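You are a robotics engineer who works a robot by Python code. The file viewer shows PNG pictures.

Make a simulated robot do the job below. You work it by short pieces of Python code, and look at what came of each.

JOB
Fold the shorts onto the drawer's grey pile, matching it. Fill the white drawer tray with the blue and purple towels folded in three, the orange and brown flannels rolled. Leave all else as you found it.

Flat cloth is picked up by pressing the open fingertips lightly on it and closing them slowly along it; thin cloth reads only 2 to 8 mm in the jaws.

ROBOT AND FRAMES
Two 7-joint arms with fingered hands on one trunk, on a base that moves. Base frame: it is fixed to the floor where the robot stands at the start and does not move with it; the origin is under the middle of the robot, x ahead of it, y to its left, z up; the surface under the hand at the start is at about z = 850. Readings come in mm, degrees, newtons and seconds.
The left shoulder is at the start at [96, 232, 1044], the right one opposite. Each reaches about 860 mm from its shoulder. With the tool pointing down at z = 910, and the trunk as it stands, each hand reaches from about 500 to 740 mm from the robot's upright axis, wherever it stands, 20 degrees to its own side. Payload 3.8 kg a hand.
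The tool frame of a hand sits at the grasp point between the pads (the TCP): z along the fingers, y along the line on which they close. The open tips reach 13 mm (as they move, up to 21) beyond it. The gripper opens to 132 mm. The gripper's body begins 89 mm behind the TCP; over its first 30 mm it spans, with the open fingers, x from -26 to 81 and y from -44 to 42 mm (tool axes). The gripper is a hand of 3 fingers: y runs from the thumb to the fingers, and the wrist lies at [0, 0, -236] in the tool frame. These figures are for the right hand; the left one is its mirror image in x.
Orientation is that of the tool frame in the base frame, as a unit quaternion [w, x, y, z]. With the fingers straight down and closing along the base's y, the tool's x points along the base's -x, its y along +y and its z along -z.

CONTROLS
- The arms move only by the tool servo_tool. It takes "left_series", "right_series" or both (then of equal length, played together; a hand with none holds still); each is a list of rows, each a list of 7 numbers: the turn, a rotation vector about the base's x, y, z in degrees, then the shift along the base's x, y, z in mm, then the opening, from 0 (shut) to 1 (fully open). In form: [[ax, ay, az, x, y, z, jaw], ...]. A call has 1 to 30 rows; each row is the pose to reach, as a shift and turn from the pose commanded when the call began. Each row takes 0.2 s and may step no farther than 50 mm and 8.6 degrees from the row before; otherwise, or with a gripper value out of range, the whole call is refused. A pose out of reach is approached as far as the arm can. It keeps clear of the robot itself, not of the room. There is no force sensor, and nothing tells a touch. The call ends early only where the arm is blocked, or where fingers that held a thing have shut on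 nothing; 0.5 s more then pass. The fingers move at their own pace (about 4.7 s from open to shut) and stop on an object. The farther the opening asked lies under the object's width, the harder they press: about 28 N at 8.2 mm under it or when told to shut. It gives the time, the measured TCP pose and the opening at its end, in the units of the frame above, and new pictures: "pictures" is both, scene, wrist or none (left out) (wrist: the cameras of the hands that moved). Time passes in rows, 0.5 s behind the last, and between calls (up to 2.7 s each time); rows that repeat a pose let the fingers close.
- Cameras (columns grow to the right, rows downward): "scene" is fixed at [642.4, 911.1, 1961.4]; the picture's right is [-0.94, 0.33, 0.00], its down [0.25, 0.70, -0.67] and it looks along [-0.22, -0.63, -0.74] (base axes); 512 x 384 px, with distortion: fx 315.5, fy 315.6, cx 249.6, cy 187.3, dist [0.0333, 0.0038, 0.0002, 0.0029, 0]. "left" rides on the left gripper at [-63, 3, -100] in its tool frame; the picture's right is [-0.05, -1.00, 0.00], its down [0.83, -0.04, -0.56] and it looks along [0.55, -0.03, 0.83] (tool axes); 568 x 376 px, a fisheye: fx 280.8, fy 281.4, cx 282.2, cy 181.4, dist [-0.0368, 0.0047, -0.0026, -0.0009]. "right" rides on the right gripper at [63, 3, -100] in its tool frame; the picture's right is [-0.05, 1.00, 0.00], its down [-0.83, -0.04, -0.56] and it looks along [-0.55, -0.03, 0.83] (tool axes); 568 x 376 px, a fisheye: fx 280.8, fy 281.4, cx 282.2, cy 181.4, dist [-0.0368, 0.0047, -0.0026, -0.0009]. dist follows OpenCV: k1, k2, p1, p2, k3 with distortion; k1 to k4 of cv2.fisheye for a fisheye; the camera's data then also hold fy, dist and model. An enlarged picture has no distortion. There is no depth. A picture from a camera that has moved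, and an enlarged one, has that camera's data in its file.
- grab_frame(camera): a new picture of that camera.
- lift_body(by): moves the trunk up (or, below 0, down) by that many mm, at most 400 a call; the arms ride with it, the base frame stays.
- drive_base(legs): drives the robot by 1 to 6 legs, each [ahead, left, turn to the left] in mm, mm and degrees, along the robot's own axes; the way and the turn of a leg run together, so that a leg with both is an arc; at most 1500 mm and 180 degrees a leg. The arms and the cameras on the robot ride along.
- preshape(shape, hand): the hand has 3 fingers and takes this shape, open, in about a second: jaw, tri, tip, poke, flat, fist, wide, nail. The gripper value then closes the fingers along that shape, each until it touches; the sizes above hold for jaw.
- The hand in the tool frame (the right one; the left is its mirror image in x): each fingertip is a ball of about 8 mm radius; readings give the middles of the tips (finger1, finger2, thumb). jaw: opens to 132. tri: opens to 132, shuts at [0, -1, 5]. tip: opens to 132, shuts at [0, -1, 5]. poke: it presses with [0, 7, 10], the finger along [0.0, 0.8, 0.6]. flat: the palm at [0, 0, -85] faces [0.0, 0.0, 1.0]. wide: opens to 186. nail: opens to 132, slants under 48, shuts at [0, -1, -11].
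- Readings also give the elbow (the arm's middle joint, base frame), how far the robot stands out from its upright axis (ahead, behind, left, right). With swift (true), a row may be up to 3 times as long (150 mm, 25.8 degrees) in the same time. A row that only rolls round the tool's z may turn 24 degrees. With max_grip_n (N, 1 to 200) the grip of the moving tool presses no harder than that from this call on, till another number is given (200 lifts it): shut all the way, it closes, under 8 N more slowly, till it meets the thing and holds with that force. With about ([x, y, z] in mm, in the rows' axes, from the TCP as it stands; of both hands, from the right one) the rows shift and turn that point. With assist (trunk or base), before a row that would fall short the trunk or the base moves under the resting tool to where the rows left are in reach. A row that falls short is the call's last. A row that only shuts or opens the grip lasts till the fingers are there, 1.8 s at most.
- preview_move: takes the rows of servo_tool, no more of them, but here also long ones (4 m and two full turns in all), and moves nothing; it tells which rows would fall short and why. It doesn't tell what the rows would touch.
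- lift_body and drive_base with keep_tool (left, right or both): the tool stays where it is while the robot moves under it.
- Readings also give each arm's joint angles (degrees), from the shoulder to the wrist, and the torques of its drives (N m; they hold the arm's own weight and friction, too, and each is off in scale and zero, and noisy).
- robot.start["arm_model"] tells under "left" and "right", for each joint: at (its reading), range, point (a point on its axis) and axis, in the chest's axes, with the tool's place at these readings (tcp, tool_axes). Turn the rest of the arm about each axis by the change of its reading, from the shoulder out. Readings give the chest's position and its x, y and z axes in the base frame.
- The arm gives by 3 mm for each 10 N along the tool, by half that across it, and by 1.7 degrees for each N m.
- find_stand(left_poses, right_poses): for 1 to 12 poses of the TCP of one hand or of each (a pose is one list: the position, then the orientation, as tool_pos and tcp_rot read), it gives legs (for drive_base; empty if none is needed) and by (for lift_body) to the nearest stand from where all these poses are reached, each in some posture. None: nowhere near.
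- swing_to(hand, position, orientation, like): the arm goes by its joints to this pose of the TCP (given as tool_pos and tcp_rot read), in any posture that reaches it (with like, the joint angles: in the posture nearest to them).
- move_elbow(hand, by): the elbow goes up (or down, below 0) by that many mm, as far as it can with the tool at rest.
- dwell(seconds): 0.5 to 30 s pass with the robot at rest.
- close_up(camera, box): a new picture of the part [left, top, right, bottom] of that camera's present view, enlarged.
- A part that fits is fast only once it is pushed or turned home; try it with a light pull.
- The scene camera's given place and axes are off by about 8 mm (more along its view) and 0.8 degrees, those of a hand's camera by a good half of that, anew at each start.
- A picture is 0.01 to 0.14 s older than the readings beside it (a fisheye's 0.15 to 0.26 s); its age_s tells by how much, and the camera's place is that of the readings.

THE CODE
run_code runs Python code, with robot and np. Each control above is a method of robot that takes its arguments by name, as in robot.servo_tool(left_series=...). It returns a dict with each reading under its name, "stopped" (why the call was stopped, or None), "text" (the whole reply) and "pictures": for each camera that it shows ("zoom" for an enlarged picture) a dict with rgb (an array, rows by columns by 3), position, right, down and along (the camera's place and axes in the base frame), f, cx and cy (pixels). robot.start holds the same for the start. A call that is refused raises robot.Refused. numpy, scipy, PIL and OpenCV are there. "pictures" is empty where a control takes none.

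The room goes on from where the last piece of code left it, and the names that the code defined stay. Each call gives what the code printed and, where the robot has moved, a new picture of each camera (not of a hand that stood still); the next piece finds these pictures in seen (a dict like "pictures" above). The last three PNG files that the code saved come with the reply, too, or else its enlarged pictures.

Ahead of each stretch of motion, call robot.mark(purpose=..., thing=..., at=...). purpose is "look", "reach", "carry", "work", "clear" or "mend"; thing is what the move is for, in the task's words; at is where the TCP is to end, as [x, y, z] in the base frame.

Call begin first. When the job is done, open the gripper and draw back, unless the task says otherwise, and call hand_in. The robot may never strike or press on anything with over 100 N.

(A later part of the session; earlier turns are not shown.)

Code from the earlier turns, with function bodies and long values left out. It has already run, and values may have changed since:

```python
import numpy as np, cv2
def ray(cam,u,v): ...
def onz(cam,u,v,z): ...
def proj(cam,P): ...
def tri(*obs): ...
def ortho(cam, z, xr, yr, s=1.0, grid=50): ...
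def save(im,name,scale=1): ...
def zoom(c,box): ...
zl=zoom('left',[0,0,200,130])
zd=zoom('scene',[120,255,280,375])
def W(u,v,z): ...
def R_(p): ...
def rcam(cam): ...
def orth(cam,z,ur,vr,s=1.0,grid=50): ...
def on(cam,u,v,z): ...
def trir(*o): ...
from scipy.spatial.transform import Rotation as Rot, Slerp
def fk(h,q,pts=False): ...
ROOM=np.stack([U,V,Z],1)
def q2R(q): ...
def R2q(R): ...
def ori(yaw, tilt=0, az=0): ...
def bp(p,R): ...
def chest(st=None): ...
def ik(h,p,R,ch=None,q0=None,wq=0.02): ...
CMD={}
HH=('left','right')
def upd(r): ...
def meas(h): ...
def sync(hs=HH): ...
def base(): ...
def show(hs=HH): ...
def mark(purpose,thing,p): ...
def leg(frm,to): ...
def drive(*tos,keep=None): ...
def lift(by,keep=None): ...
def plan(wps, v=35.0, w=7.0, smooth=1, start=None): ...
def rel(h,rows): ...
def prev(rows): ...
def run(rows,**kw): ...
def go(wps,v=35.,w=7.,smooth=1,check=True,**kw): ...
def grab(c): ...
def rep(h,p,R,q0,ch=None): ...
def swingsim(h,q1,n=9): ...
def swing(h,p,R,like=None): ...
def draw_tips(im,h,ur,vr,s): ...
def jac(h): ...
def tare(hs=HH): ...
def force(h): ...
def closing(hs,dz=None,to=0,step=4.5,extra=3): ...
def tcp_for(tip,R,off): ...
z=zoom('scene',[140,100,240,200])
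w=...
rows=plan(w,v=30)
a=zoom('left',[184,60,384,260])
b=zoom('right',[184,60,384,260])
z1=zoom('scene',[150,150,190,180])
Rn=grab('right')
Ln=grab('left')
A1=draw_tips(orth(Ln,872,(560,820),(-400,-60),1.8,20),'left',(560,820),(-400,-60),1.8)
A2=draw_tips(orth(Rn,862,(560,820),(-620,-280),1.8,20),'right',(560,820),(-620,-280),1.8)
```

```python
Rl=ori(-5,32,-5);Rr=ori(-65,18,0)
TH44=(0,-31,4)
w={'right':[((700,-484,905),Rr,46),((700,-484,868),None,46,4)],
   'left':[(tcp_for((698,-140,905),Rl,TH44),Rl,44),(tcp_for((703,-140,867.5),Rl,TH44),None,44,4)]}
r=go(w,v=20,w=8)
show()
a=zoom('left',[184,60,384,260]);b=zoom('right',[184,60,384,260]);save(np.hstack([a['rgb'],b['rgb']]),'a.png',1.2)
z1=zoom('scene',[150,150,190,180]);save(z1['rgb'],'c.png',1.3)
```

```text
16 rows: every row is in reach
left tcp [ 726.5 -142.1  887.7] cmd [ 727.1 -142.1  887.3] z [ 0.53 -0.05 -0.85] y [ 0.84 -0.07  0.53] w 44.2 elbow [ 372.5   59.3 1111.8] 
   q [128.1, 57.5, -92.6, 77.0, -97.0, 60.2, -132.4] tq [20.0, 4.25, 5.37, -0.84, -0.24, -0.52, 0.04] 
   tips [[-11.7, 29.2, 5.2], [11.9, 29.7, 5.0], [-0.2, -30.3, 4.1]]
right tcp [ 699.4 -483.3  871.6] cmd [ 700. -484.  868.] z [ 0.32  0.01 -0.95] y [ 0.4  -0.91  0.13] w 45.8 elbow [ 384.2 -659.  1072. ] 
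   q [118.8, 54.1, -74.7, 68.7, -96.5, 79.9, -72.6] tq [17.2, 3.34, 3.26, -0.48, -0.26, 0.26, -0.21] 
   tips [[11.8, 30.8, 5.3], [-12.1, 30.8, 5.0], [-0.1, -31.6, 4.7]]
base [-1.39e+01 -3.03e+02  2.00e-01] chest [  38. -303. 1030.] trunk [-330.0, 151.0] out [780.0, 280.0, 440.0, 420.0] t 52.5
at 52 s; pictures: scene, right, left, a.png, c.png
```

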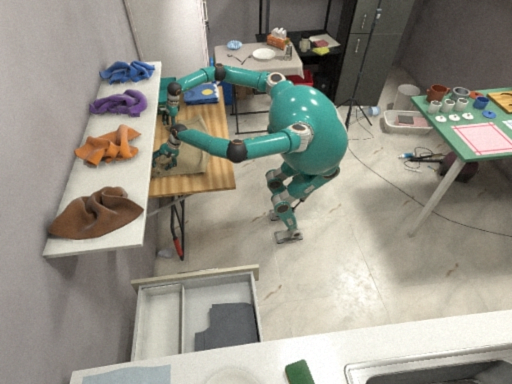

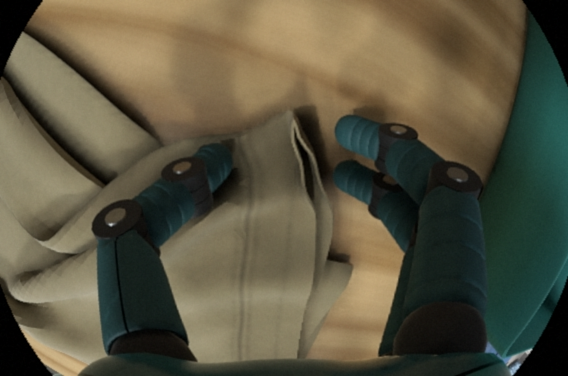

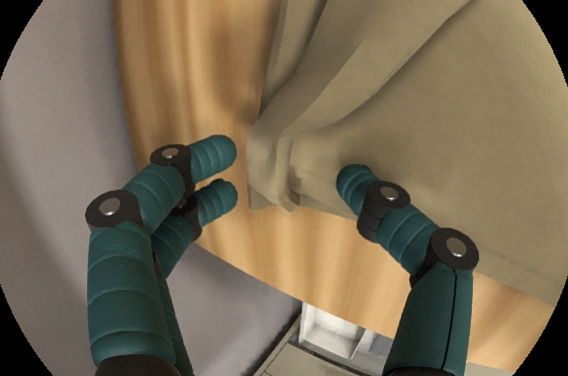

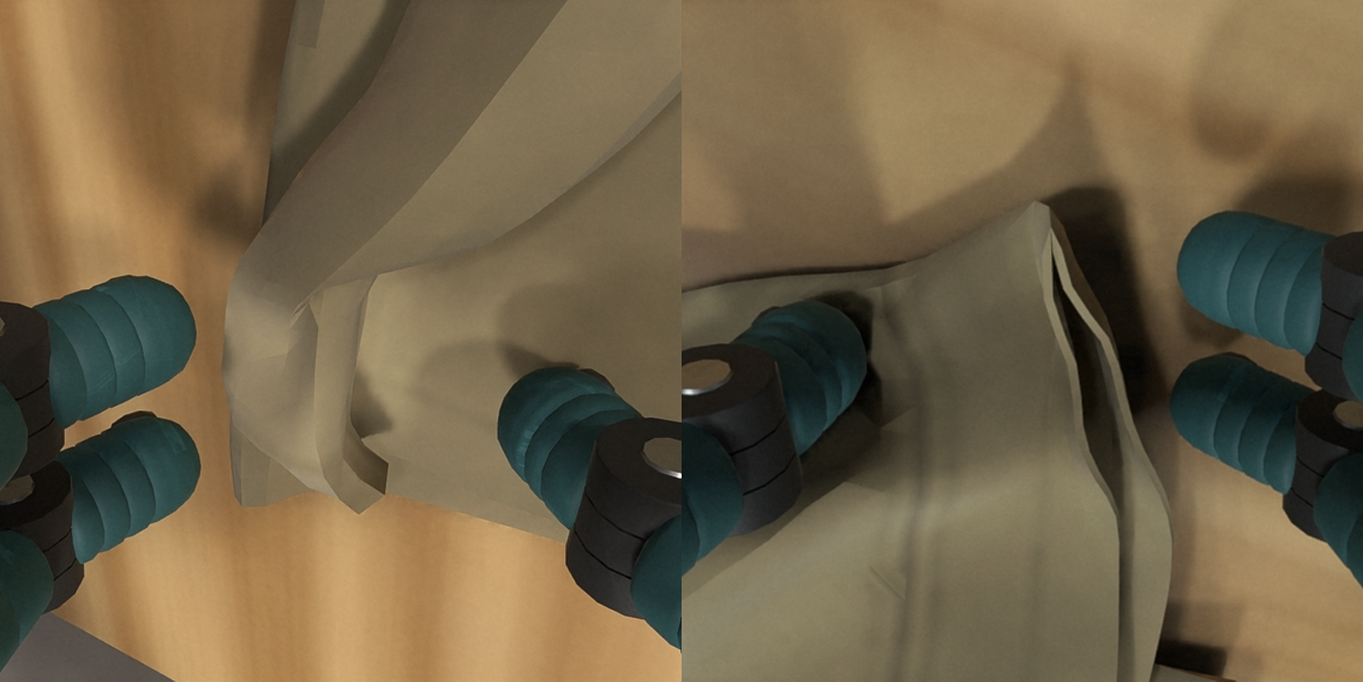

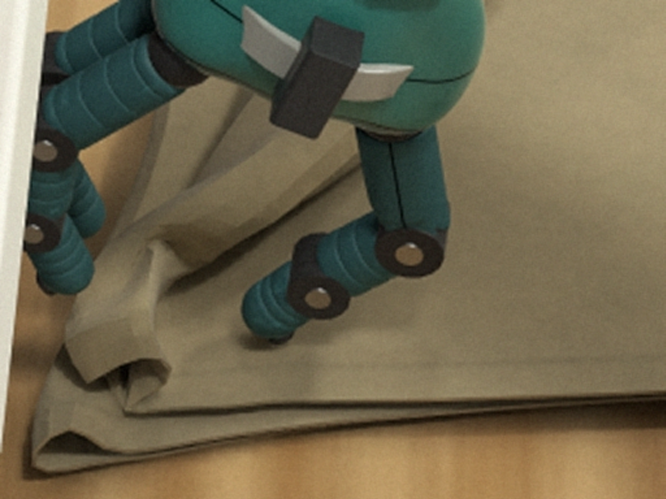

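```python
def closemove(tg,n=None,to=0,step=4.5,extra=1,frac=None):
    # close while moving linearly to tg[h]=(p,R); motion ends when the opening is ~8 mm
    hs=list(tg);n=n or int(np.ceil(max(CMD[h][2]-to for h in hs)/step));rows={}
    for h in hs:
        p,R,j=CMD[h];p1=p if tg[h][0] is None else np.array(tg[h][0],float);R1=R if tg[h][1] is None else tg[h][1]
        rv=Rot.from_matrix(R1@R.T).as_rotvec();rows[h]=[];m=(frac or {}).get(h,0.8)*n
        for i in range(n+extra):
            f=min(1,(i+1)/m);x=j+(to-j)*min(1,(i+1)/n)
            rows[h].append([p+(p1-p)*f,Rot.from_rotvec(rv*f).as_matrix()@R,x if x>10 else to])
    return rows
r=run(closemove({'left':((746,-142,878),None),'right':((700,-484,868),ori(-65,18,25))},frac={'left':0.8,'right':0.25}))
show()
a=zoom('left',[184,60,384,260]);b=zoom('right',[184,60,384,260]);save(np.hstack([a['rgb'],b['rgb']]),'a.png',1.2)
z1=zoom('scene',[150,150,190,180]);save(z1['rgb'],'c.png',1.3)
```

```text
left tcp [ 745.6 -141.9  878.4] cmd [ 746. -142.  878.] z [ 0.53 -0.05 -0.85] y [ 0.84 -0.07  0.53] w 6.2 elbow [ 381.1   45.5 1102.1] 
   q [126.5, 54.5, -92.2, 70.6, -96.1, 59.0, -136.1] tq [21.11, 5.41, 5.39, -0.89, -0.25, -0.48, -0.05] 
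   tips [[-12.5, 6.9, 3.1], [11.9, 7.6, 2.5], [-0.4, -3.8, -1.4]]
right tcp [ 699.6 -484.2  869.5] cmd [ 700. -484.  868.] z [ 0.28  0.13 -0.95] y [ 0.42 -0.91  0.  ] w 9.2 elbow [ 379.2 -671.3 1064. ] 
   q [116.3, 55.8, -71.2, 66.7, -91.0, 77.8, -77.5] tq [20.0, 2.79, 4.09, 0.32, 0.07, -0.2, -0.02] 
   tips [[11.9, 10.7, 4.0], [-12.1, 10.3, 3.6], [-0.3, -7.6, 1.9]]
base [-1.39e+01 -3.03e+02  2.00e-01] chest [  39. -304. 1030.] trunk [-330.0, 151.0] out [790.0, 280.0, 420.0, 430.0] t 55.4
at 55 s; pictures: scene, right, left, a.png, c.png
```

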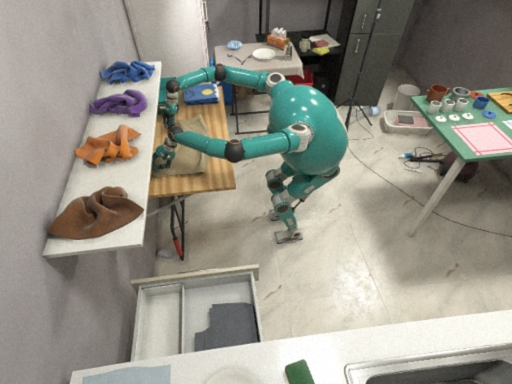

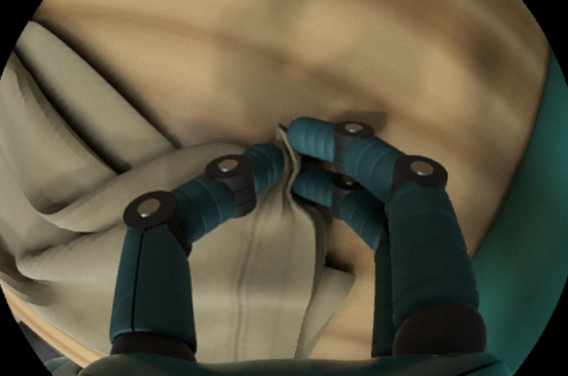

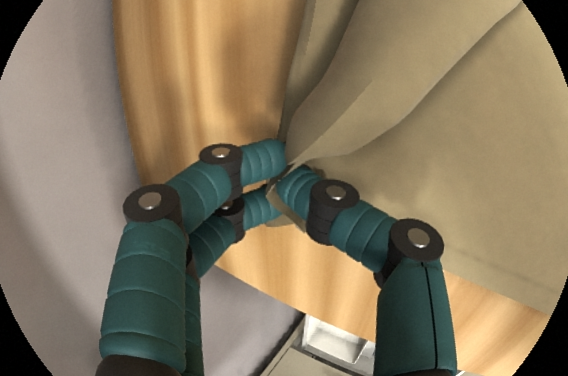

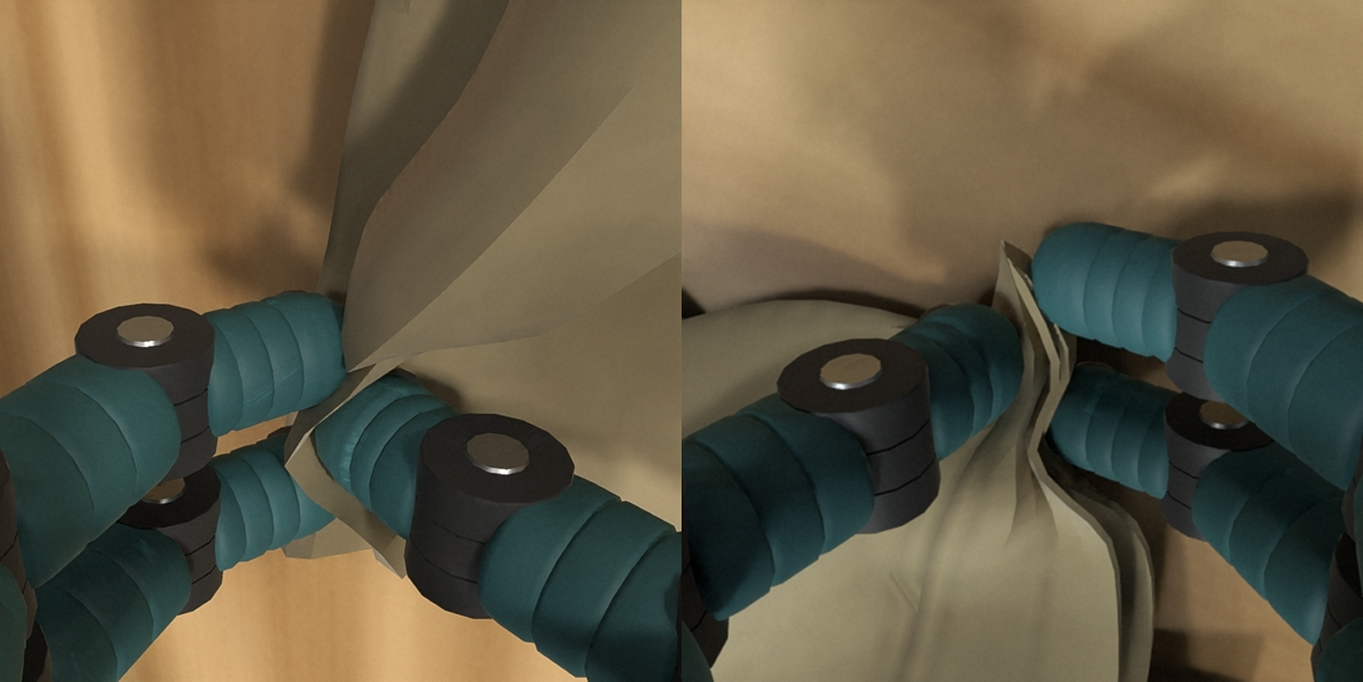

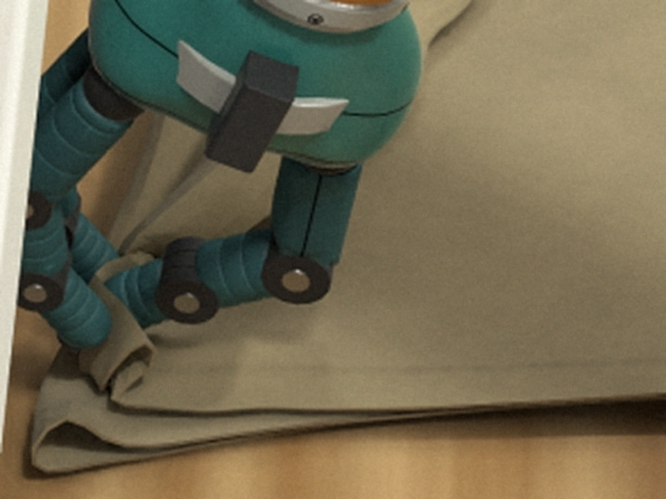

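```python
mark('mend','shorts',(500,-105,1112))
w={'right':[((650,-522,925),ori(-75,18,10),None),((545,-540,995),ori(-90,20,0),None),((450,-542,1030),ori(-90,20,0),None)],
   'left':[((722,-115,925),ori(-5,30,-5),None),((625,-106,1035),ori(0,20,0),None),((500,-102,1112),ori(0,15,0),None)]}
r=go(w,v=25)
show()
z=zoom('scene',[140,90,250,200]);save(z['rgb'],'a.png',2)
```

```text
16 rows: every row is in reach
left tcp [ 498.8 -103.4 1112.2] cmd [ 500. -102. 1112.] z [ 0.26 -0.   -0.97] y [ 0.97 -0.01  0.26] w 5.0 elbow [ 277.9  118.7 1219. ] 
   q [154.7, 74.7, -83.1, 95.3, -68.7, 102.6, -124.6] tq [14.44, 0.13, 4.52, -2.34, -0.76, 0.23, -0.06] 
   tips [[-12.5, 6.9, 3.1], [11.9, 7.6, 2.5], [0.0, -3.6, 1.1]]
right tcp [ 449.6 -541.6 1030.6] cmd [ 450. -542. 1030.] z [ 0.35  0.   -0.94] y [ 0. -1. -0.] w 2.2 elbow [ 247.2 -795.9 1148.1] 
   q [130.4, 89.4, -60.0, 121.9, -75.8, 99.3, -24.8] tq [11.66, 1.15, 3.76, -3.57, -0.55, 1.41, -0.14] 
   tips [[12.6, 7.2, 4.2], [-11.7, 7.4, 4.4], [0.5, -6.8, 2.4]]
base [-1.39e+01 -3.03e+02  2.00e-01] chest [  39. -304. 1030.] trunk [-330.0, 151.0] out [550.0, 280.0, 490.0, 560.0] t 59.1
at 59 s; pictures: scene, right, left, a.png
```

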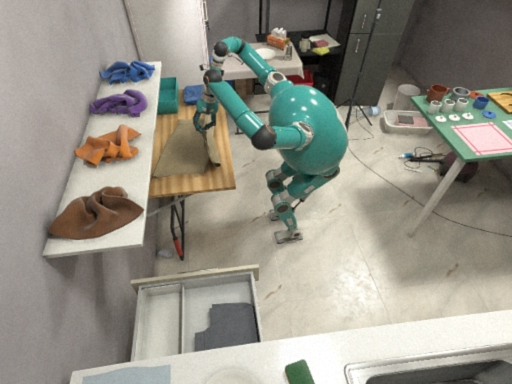

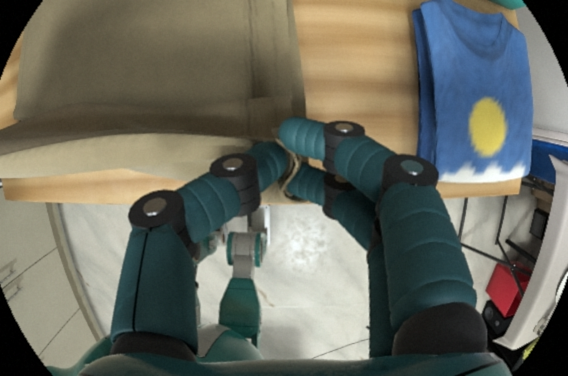

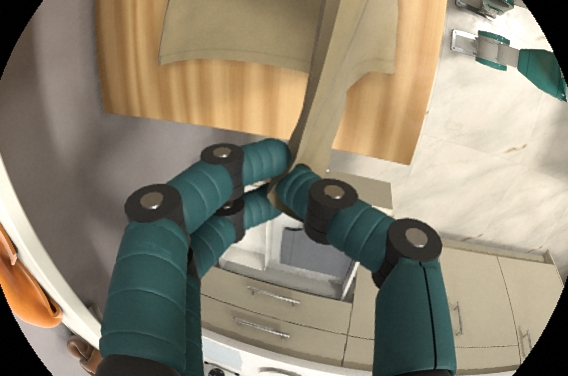

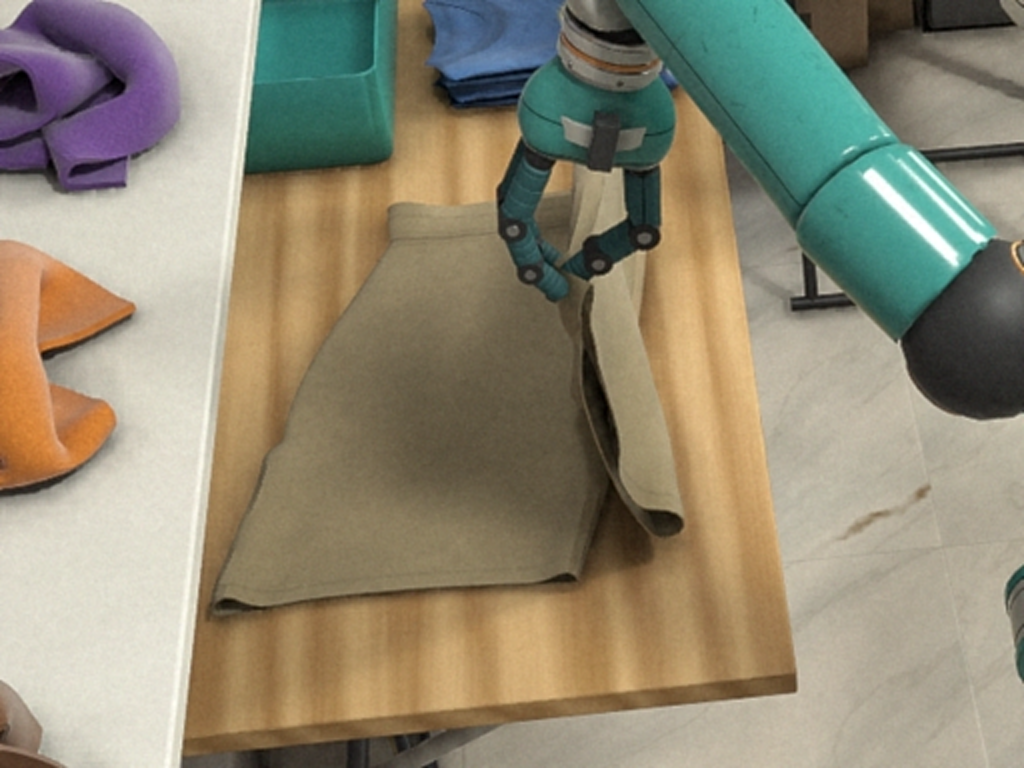

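```python
a=zoom('left',[200,0,440,240]);b=zoom('right',[130,40,370,280]);save(np.hstack([a['rgb'],b['rgb']]),'a.png',1.2)
Rn=grab('right');Ln=grab('left')
save(np.hstack([orth(zoom('right',[0,0,568,376]),854,(360,800),(-620,-50),1.1),orth(z,854,(360,800),(-620,-50),1.1)]),'b.png')
zc2=zoom('left',[190,170,410,376]);save(zc2['rgb'],'c.png',1.5)
```

```text
at 61 s; pictures: a.png, b.png, c.png
```

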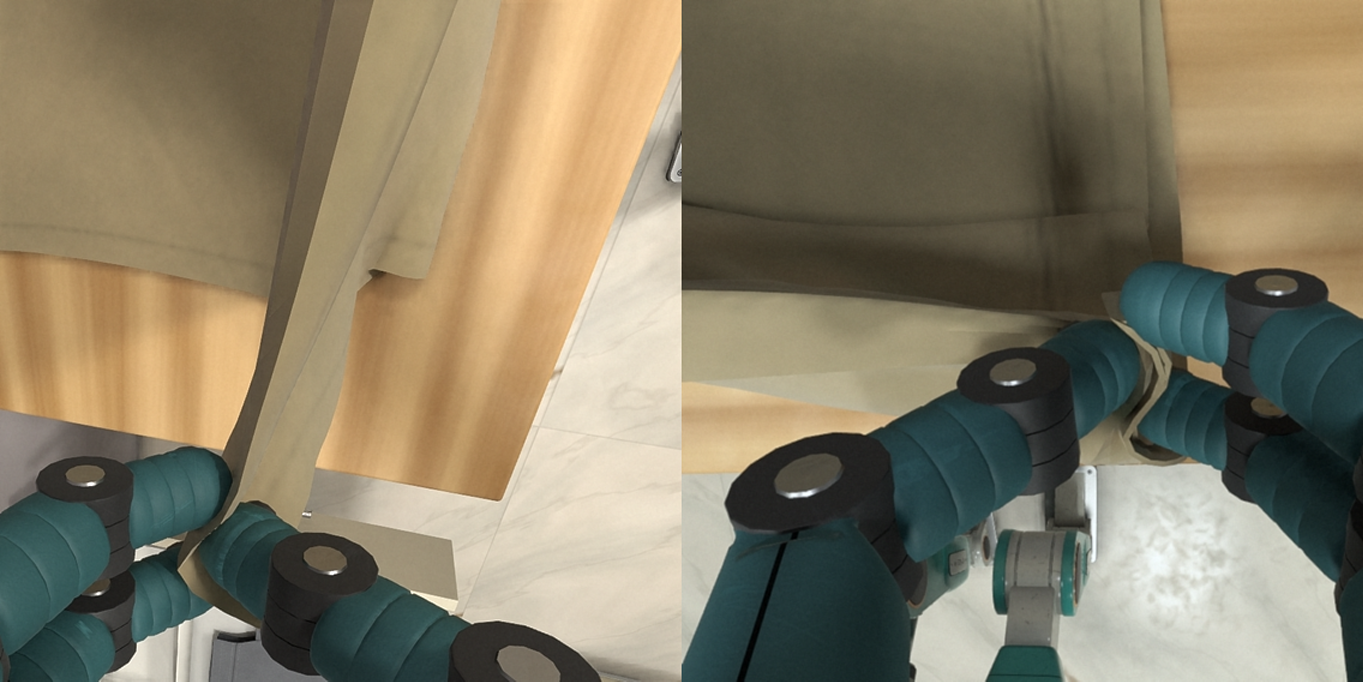

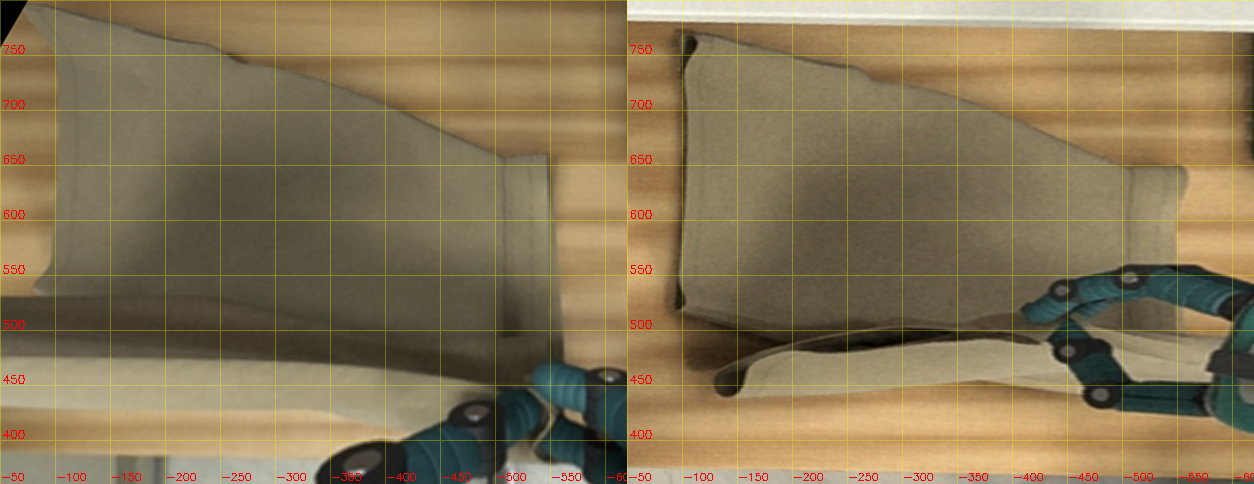

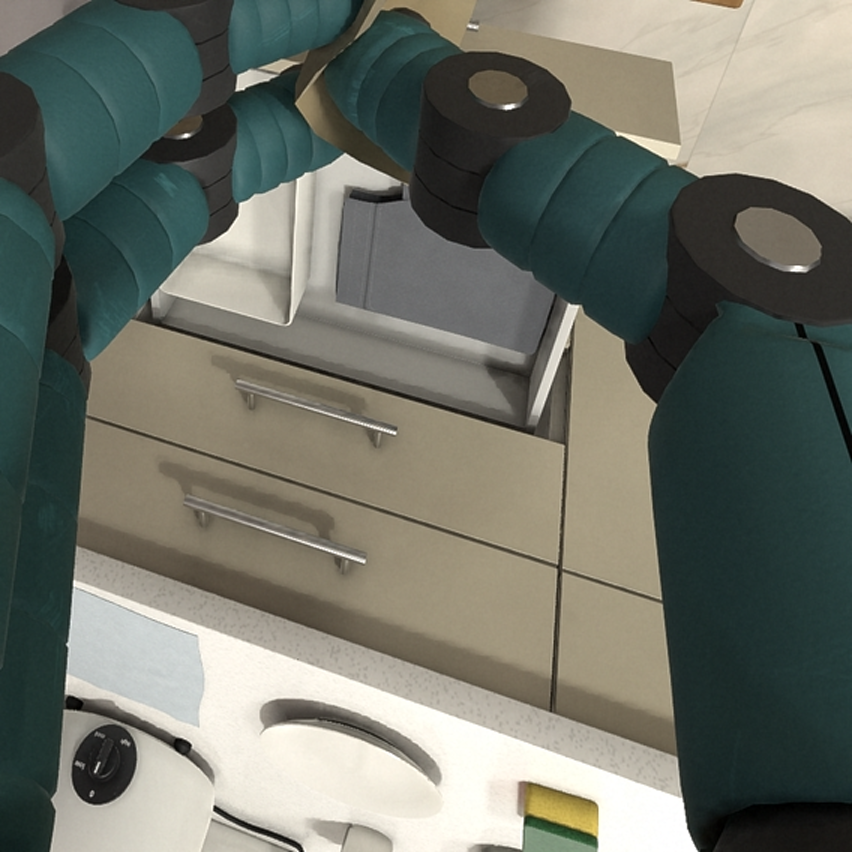

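```python
mark('work','shorts',(750,-120,884))
w={'right':[((535,-538,995),ori(-90,18,0),None),((595,-538,930),ori(-90,14,0),None),((630,-538,880),ori(-90,10,0),None)],
   'left':[((610,-110,1050),ori(0,20,0),None),((698,-116,958),ori(0,25,0),None),((750,-120,884),ori(0,24,0),None)]}
r=go(w,v=22)
show()
z=zoom('scene',[140,100,240,200]);save(z['rgb'],'a.png',2)
a=zoom('left',[0,0,568,376]);b=zoom('right',[0,0,568,376])
save(np.hstack([orth(a,858,(400,820),(-400,0),1.5),orth(b,858,(400,820),(-620,-220),1.5)]),'b.png')
```

```text
17 rows: every row is in reach
left tcp [ 749.8 -120.5  884.1] cmd [ 750. -120.  884.] z [ 0.41 -0.   -0.91] y [ 0.91 -0.    0.41] w 5.0 elbow [ 389.9   21.9 1101.1] 
   q [126.5, 49.9, -89.9, 57.2, -88.7, 68.3, -143.4] tq [21.95, 4.8, 4.25, -1.36, -0.42, -0.54, -0.07] 
   tips [[-12.5, 6.9, 3.1], [11.9, 7.6, 2.5], [0.0, -3.6, 1.1]]
right tcp [ 629.2 -537.7  880. ] cmd [ 630. -538.  880.] z [ 0.18  0.   -0.98] y [ 0. -1. -0.] w 2.0 elbow [ 350.5 -718.4 1083. ] 
   q [117.2, 66.1, -73.0, 82.0, -89.5, 87.4, -47.3] tq [18.75, 3.28, 5.13, -0.17, -0.22, -0.3, 0.01] 
   tips [[12.6, 7.2, 4.2], [-11.9, 8.0, 5.1], [0.5, -6.8, 2.4]]
base [-1.39e+01 -3.03e+02  2.00e-01] chest [  38. -303. 1031.] trunk [-330.0, 151.0] out [800.0, 280.0, 400.0, 480.0] t 64.6
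at 65 s; pictures: scene, right, left, a.png, b.png
```

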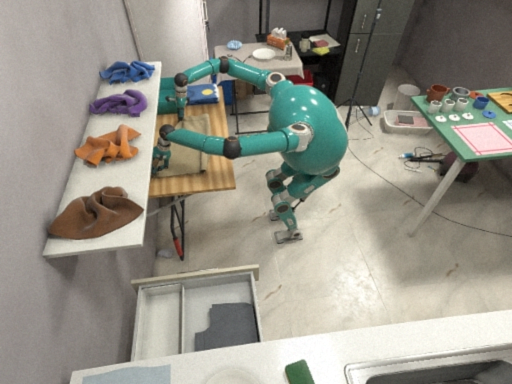

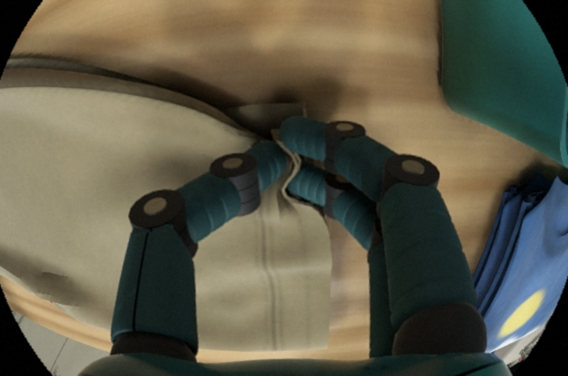

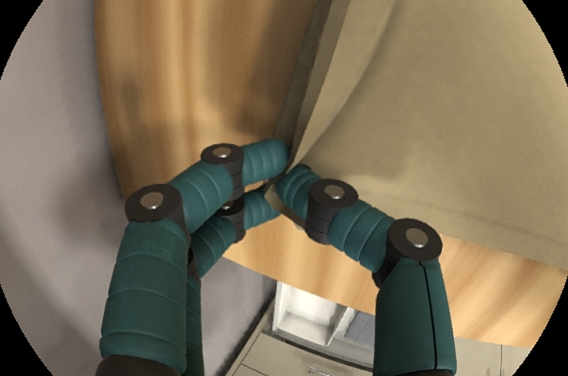

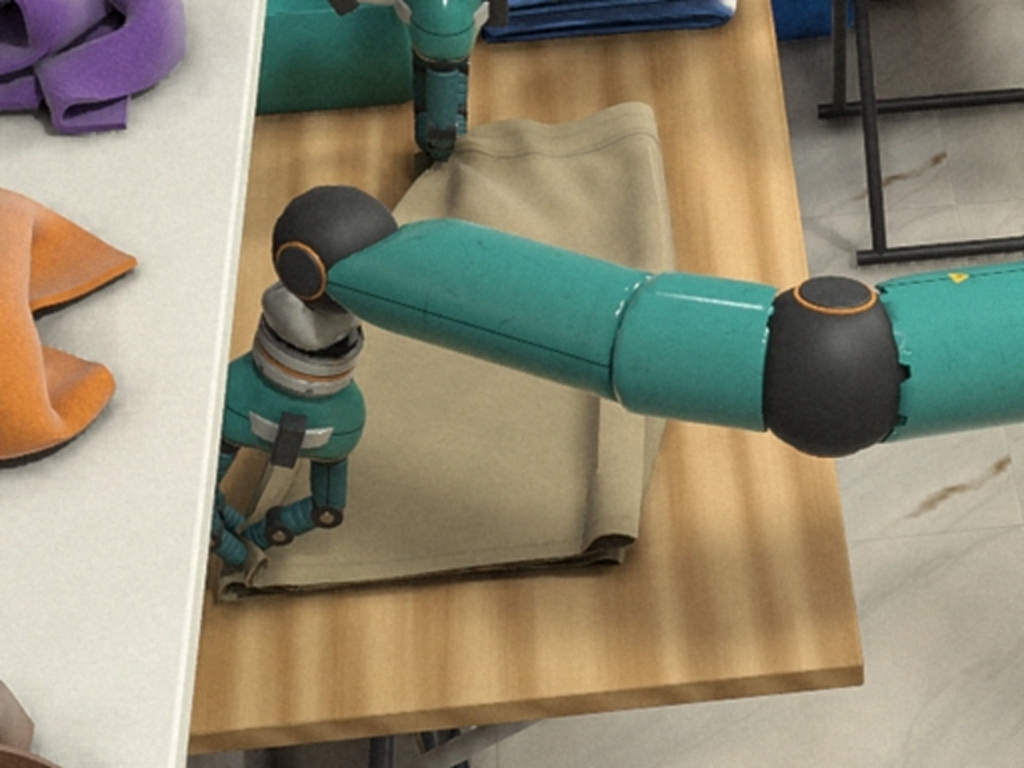

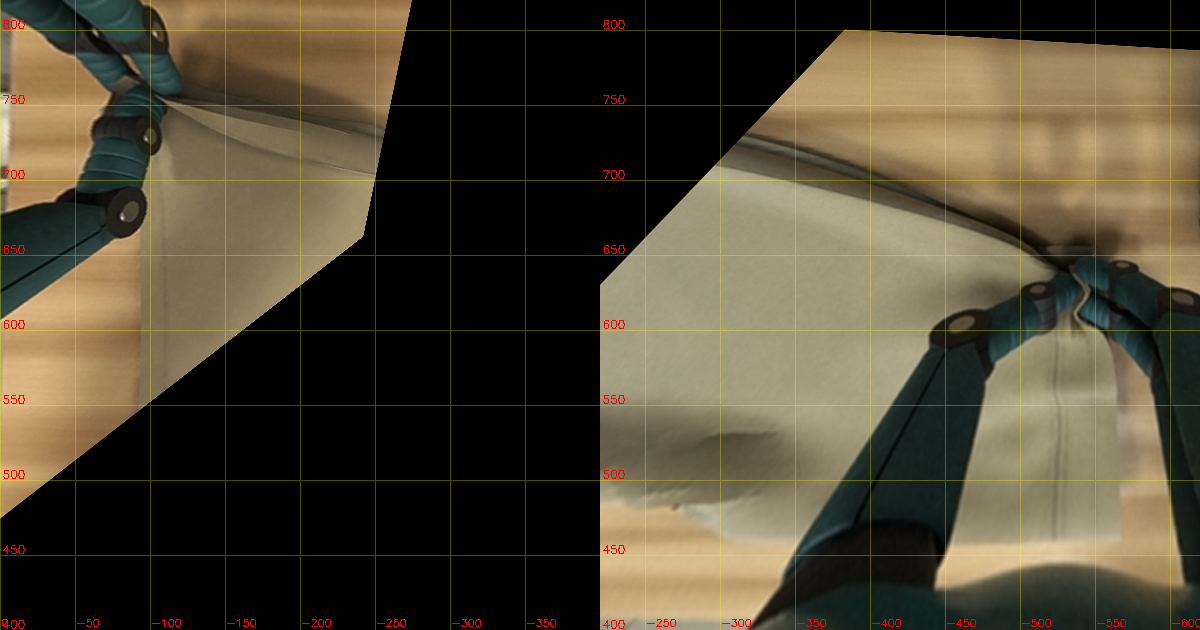

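```python
zc3=zoom('left',[250,270,400,376])
mark('clear','shorts',(640,-535,925))
w={'right':[((632,-530,876),None,None,1),(None,None,34,1),((634,-534,884),None,44,2),((634,-540,925),None,50)],
   'left':[((754,-120,879),None,None,1),((757,-120,881),None,20,1),((768,-120,895),None,30,3),((735,-120,935),ori(0,32,0),40)]}
r=go(w,v=20)
show()
z=zoom('scene',[140,100,240,200]);save(z['rgb'],'a.png',2);save(zc3['rgb'],'b.png',1.5)
a=zoom('left',[0,0,568,376]);b=zoom('right',[0,0,568,376])
save(np.hstack([orth(a,858,(400,820),(-400,0),1.5),orth(b,858,(400,820),(-620,-220),1.5)]),'c.png')
```

```text
8 rows: every row is in reach
left tcp [ 734.9 -119.7  935.5] cmd [ 735. -120.  935.] z [ 0.53  0.   -0.85] y [ 0.85 -0.    0.53] w 39.8 elbow [ 368.1   55.4 1133. ] 
   q [132.0, 57.7, -92.2, 72.2, -94.0, 65.6, -133.5] tq [19.69, 3.35, 5.71, -1.1, -0.16, -0.51, -0.08] 
   tips [[-12.6, 27.5, 4.7], [11.9, 27.6, 4.9], [-0.2, -28.8, 4.2]]
right tcp [ 634.2 -539.8  925.3] cmd [ 634. -540.  925.] z [ 0.18 -0.   -0.98] y [-0. -1.  0.] w 49.8 elbow [ 352.1 -710.2 1100.9] 
   q [121.3, 65.2, -71.6, 77.7, -88.0, 92.3, -49.6] tq [19.87, 2.41, 4.94, -0.28, -0.17, -0.26, -0.02] 
   tips [[12.2, 33.5, 4.2], [-11.9, 33.9, 4.2], [0.0, -33.9, 3.7]]
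base [-1.38e+01 -3.03e+02  2.00e-01] chest [  39. -303. 1031.] trunk [-330.0, 151.0] out [790.0, 280.0, 430.0, 470.0] t 67.0
at 67 s; pictures: scene, right, left, a.png, b.png, c.png
```

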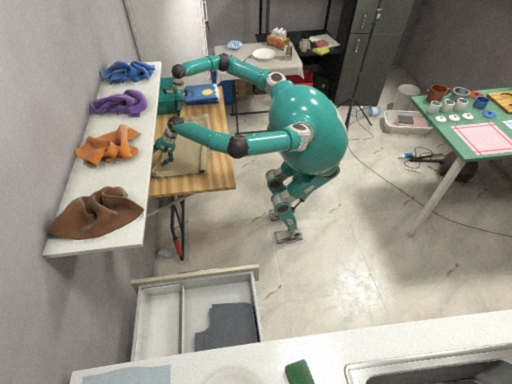

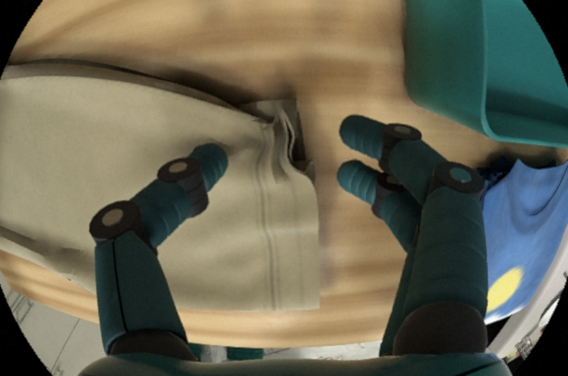

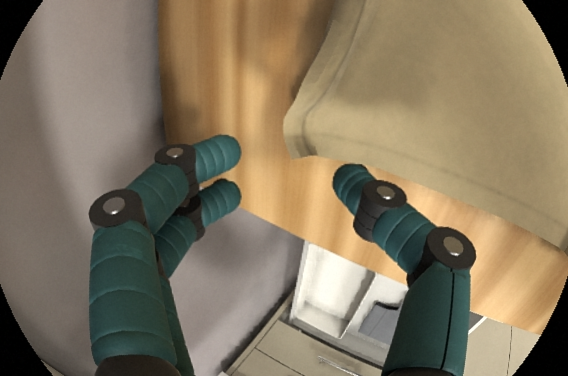

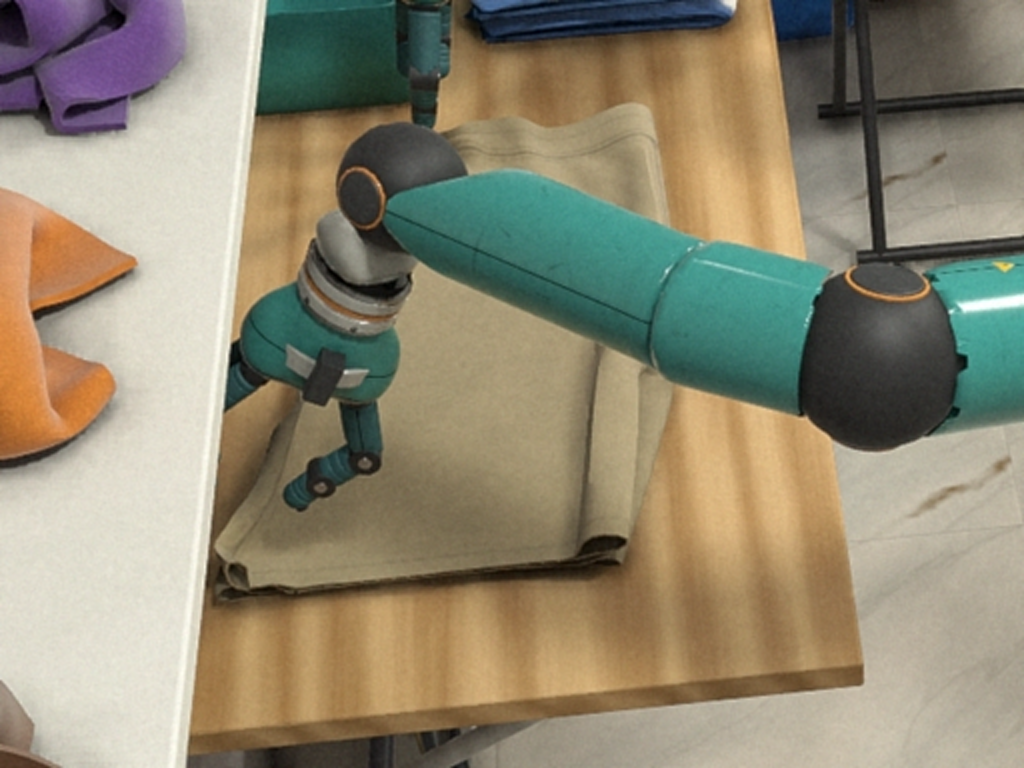

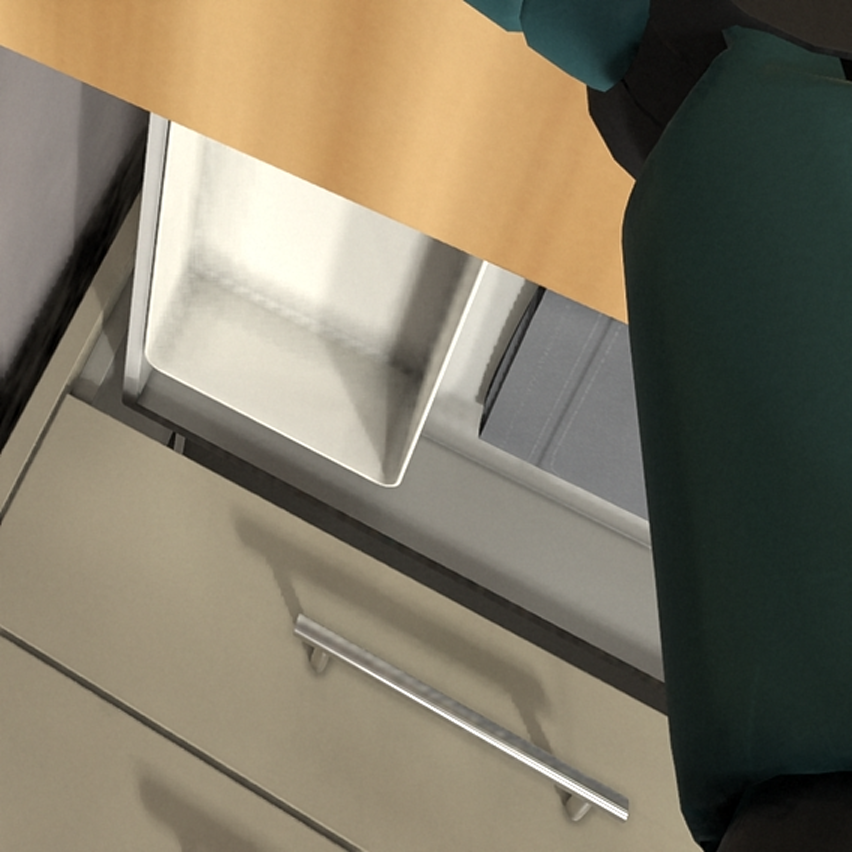

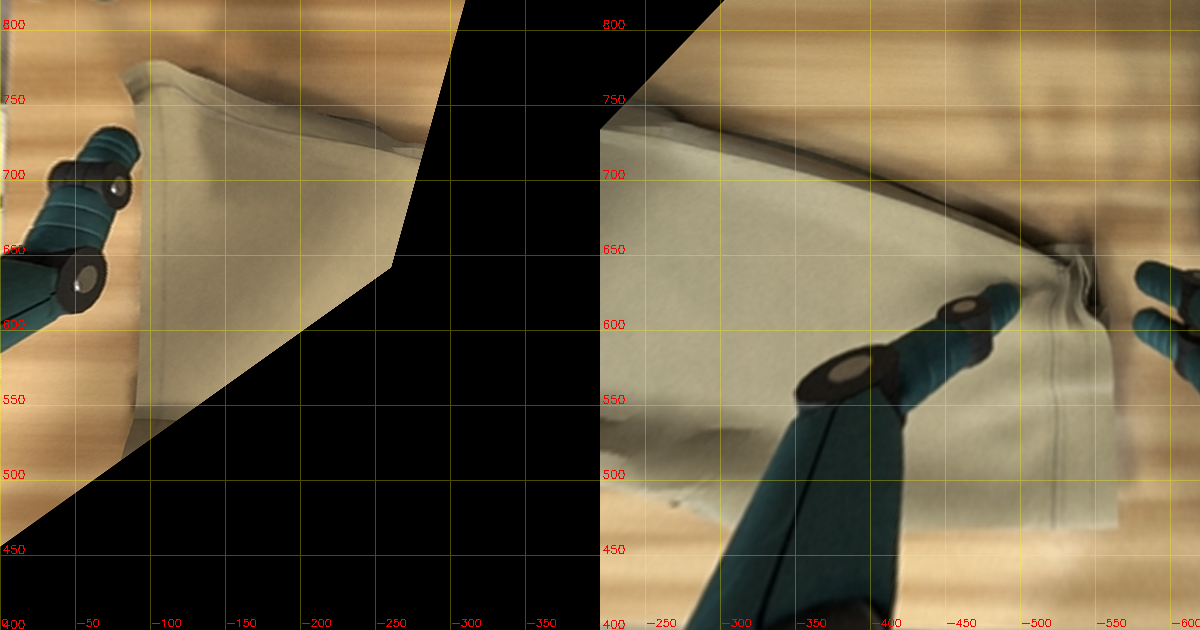

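```python
k=1.5
for n,p,q in [('handle far',(236,383),(297,625)),('handle near',(396,432),(627,810)),('handle foot',(250,405),(318,668)),('tray bn',(290,323),(395,486)),('tray bf',(152,290),(149,362)),('pile wf',(336,302),(480,437))]:
    print(n,trir((zc2,p[0]/k,p[1]/k),(zc3,q[0]/k,q[1]/k)))
print('pile wf',trir((zc2,336/k,302/k),(zl,148/k,180/k)))
def onv(cam,u,v,vv):
    d=ROOM.T@ray(cam,u,v);o=ROOM.T@np.array(cam['position']);return (o+d*(vv-o[1])/d[1]).round(1)
for vv in (700,720,740,760,780): print(vv,'counter top edge',onv(zc2,400/k,690/k,vv),'scene',onv(zd,512/2,617/2,vv),'handle2',onv(zc2,185/k,499/k,vv),onv(zc2,365/k,560/k,vv),'front low edge',onv(zc2,564/k,444/k,vv))
print('tray front corners',on(zd,397/2,193/2,553),on(zd,142/2,226/2,553),'floor',on(zd,168/2,270/2,475),on(zd,385/2,243/2,475))
print('drawer wall',on(zd,836/2,125/2,560),on(zd,896/2,555/2,560),on(zd,834/2,173/2,470))
```

```text
handle far (array([715.8, 703.6, 664.6]), array([2.1, 2.1]))
handle near (array([518.4, 717.5, 661.8]), array([1.5, 1.5]))
handle foot (array([697.1, 733.3, 669.2]), array([2.2, 2.2]))
tray bn (array([681.4, 702.5, 564.8]), array([2.8, 2.8]))
tray bf (array([862.7, 686.3, 575.7]), array([2.6, 2.6]))
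pile wf (array([635.8, 716.3, 503.4]), array([2.2, 2.2]))
pile wf (array([630.1, 686.1, 525.9]), array([1.2, 1.2]))
700 counter top edge [462.  700.  910.3] scene [577.9 700.  837.1] handle2 [714.4 700.  808.7] [517.9 700.  813.9] front low edge [329.4 700.  630.6]
720 counter top edge [461.8 720.  903.3] scene [570.5 720.  908.6] handle2 [719.9 720.  799.5] [518.9 720.  804.8] front low edge [326.1 720.  617.2]
740 counter top edge [461.5 740.  896.4] scene [563.1 740.  980.1] handle2 [725.5 740.  790.2] [520.  740.  795.6] front low edge [322.8 740.  603.8]
760 counter top edge [461.2 760.  889.5] scene [ 555.8  760.  1051.6] handle2 [731.1 760.  780.9] [521.  760.  786.5] front low edge [319.4 760.  590.5]
780 counter top edge [460.9 780.  882.6] scene [ 548.4  780.  1123.1] handle2 [736.6 780.  771.7] [522.  780.  777.3] front low edge [316.1 780.  577.1]
tray front corners [676.9 321.4 553. ] [859.6 319.  553. ] floor [859.8 318.7 475. ] [698.2 322.  475. ]
drawer wall [351.4 320.2 560. ] [358.9 622.9 560. ] [352.  315.4 470. ]
at 67 s; pictures: none, as the robot has not moved
```

```python
def chest_at(b,rel=None):
    # chest pose in room frame if the base stood at b=(u,v,heading), trunk as now (or rel=(pos,axes) in robot frame)
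    if rel is None:
        c,A=chest();b0=base();R0=Rot.from_euler('z',b0[2],degrees=True).as_matrix()
        rel=(R0.T@(c-np.r_[b0[:2],0]),R0.T@A)
    R1=Rot.from_euler('z',b[2],degrees=True).as_matrix()
    return R1@rel[0]+np.r_[b[:2],0],R1@rel[1]
QL=[125,60,-80,80,-80,85,-50]
for b,lst in [((20,-440,0),[('left',(482,-530,868),ori(90,8,90)),('right',(628,-525,868),ori(-90,8,90)),('left',(482,-400,1050),ori(90,10,90)),('right',(628,-400,1050),ori(-90,10,90))]),
              ((50,-130,10),[('left',(482,-150,1050),ori(90)),('right',(628,-150,1050),ori(-90)),('left',(482,-35,880),ori(90,25,-90)),('right',(628,-35,880),ori(-90,25,-90)),('left',(490,-265,868),ori(90,8,90)),('right',(705,-265,868),ori(-90,15,30))])]:
    print(b)
    for h,p,R in lst: rep(h,p,R,QL,chest_at(b))
```

```text
(20, -440, 0)
left [ 482 -530  868] [136.  24. -85.  81. -74.  92.  -5.] 0.0 elbow [ 427. -270. 1123.] wrist [ 482. -563. 1102.]
right [ 628 -525  868] [124.  51. -80.  76. -75.  85. -38.] 0.0 elbow [ 422. -775. 1092.] wrist [ 628. -558. 1102.]
left [ 482 -400 1050] [150.  46. -81.  87. -61. 109. -15.] 0.0 elbow [ 387. -164. 1220.] wrist [ 482. -441. 1283.]
right [ 628 -400 1050] [144.  25. -75.  35. -70. 103. -44.] 0.0 elbow [ 408. -612. 1174.] wrist [ 628. -441. 1283.]
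(50, -130, 10)
left [ 482 -150 1050] [151.  31. -76.  78. -60. 100. -15.] 0.0 elbow [ 380.  123. 1218.] wrist [ 482. -150. 1286.]
right [ 628 -150 1050] [143.  53. -79.  71. -68. 107. -28.] 0.0 elbow [ 473. -386. 1188.] wrist [ 628. -150. 1286.]
left [482 -35 880] [119.  64. -74. 115. -70.  66. -24.] 0.0 elbow [ 345.  331. 1091.] wrist [ 482.   65. 1094.]
right [628 -35 880] [134.  15. -91.  40. -83. 110. -29.] 0.0 elbow [ 466. -187. 1094.] wrist [ 628.   65. 1094.]
left [ 490 -265  868] [140.   2. -83.  60. -74.  94. -13.] 0.0 elbow [ 396.  -14. 1112.] wrist [ 490. -298. 1102.]
right [ 705 -265  868] [119.  75. -81.  93. -85.  75. -35.] 0.0 elbow [ 453. -519. 1099.] wrist [ 652. -296. 1096.]
at 67 s; pictures: none, as the robot has not moved
```

```python
mark('reach','shorts',(484,-535,920))
r=go({'left':[((640,-170,960),ori(30,25,0),50),((452,-398,925),ori(90,4,90),56)]},v=35,w=8)
if r and not r.get('bad'):
    drive((20,-440,0),keep='right')
show()
a=zoom('left',[0,0,568,376]);b=zoom('right',[0,0,568,376])
ur=(420,700);vr=(-640,-400)
save(np.hstack([draw_tips(orth(a,858,ur,vr,2.4,20),'left',ur,vr,2.4),draw_tips(orth(b,858,ur,vr,2.4,20),'right',ur,vr,2.4)]),'c.png')
z=zoom('scene',[140,100,240,200]);save(z['rgb'],'a.png',2);save(orth(z,858,(400,820),(-650,0),1.4),'b.png')
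```

```text
13 rows: every row is in reach
left tcp [ 485.5 -536.   925.5] cmd [ 485.5 -536.   925.5] z [-0.    0.07 -1.  ] y [0.01 1.   0.07] w 55.0 elbow [ 410.  -263.4 1172. ] 
   q [144.8, 26.8, -88.5, 78.8, -64.5, 89.4, -9.9] tq [18.45, 6.69, 4.84, -1.63, 0.05, -0.2, -0.07] 
   tips [[-11.9, 34.4, 4.8], [10.8, 34.5, 5.1], [-0.1, -37.0, 3.4]]
right tcp [ 634.3 -539.   925.4] cmd [ 634.3 -539.   925.4] z [ 0.18 -0.   -0.98] y [-0. -1.  0.] w 50.0 elbow [ 417.5 -777.1 1108. ] 
   q [126.4, 52.1, -73.3, 82.3, -87.8, 93.1, -31.3] tq [21.13, 2.76, 5.29, -0.2, -0.13, -0.05, 0.02] 
   tips [[12.2, 33.5, 4.2], [-11.9, 33.9, 4.2], [0.0, -33.9, 3.7]]
base [ 1.960e+01 -4.399e+02 -2.000e-01] chest [  72. -440. 1029.] trunk [-329.0, 152.0] out [680.0, 280.0, 300.0, 400.0] t 73.9
at 74 s; pictures: scene, left, c.png, a.png, b.png
```

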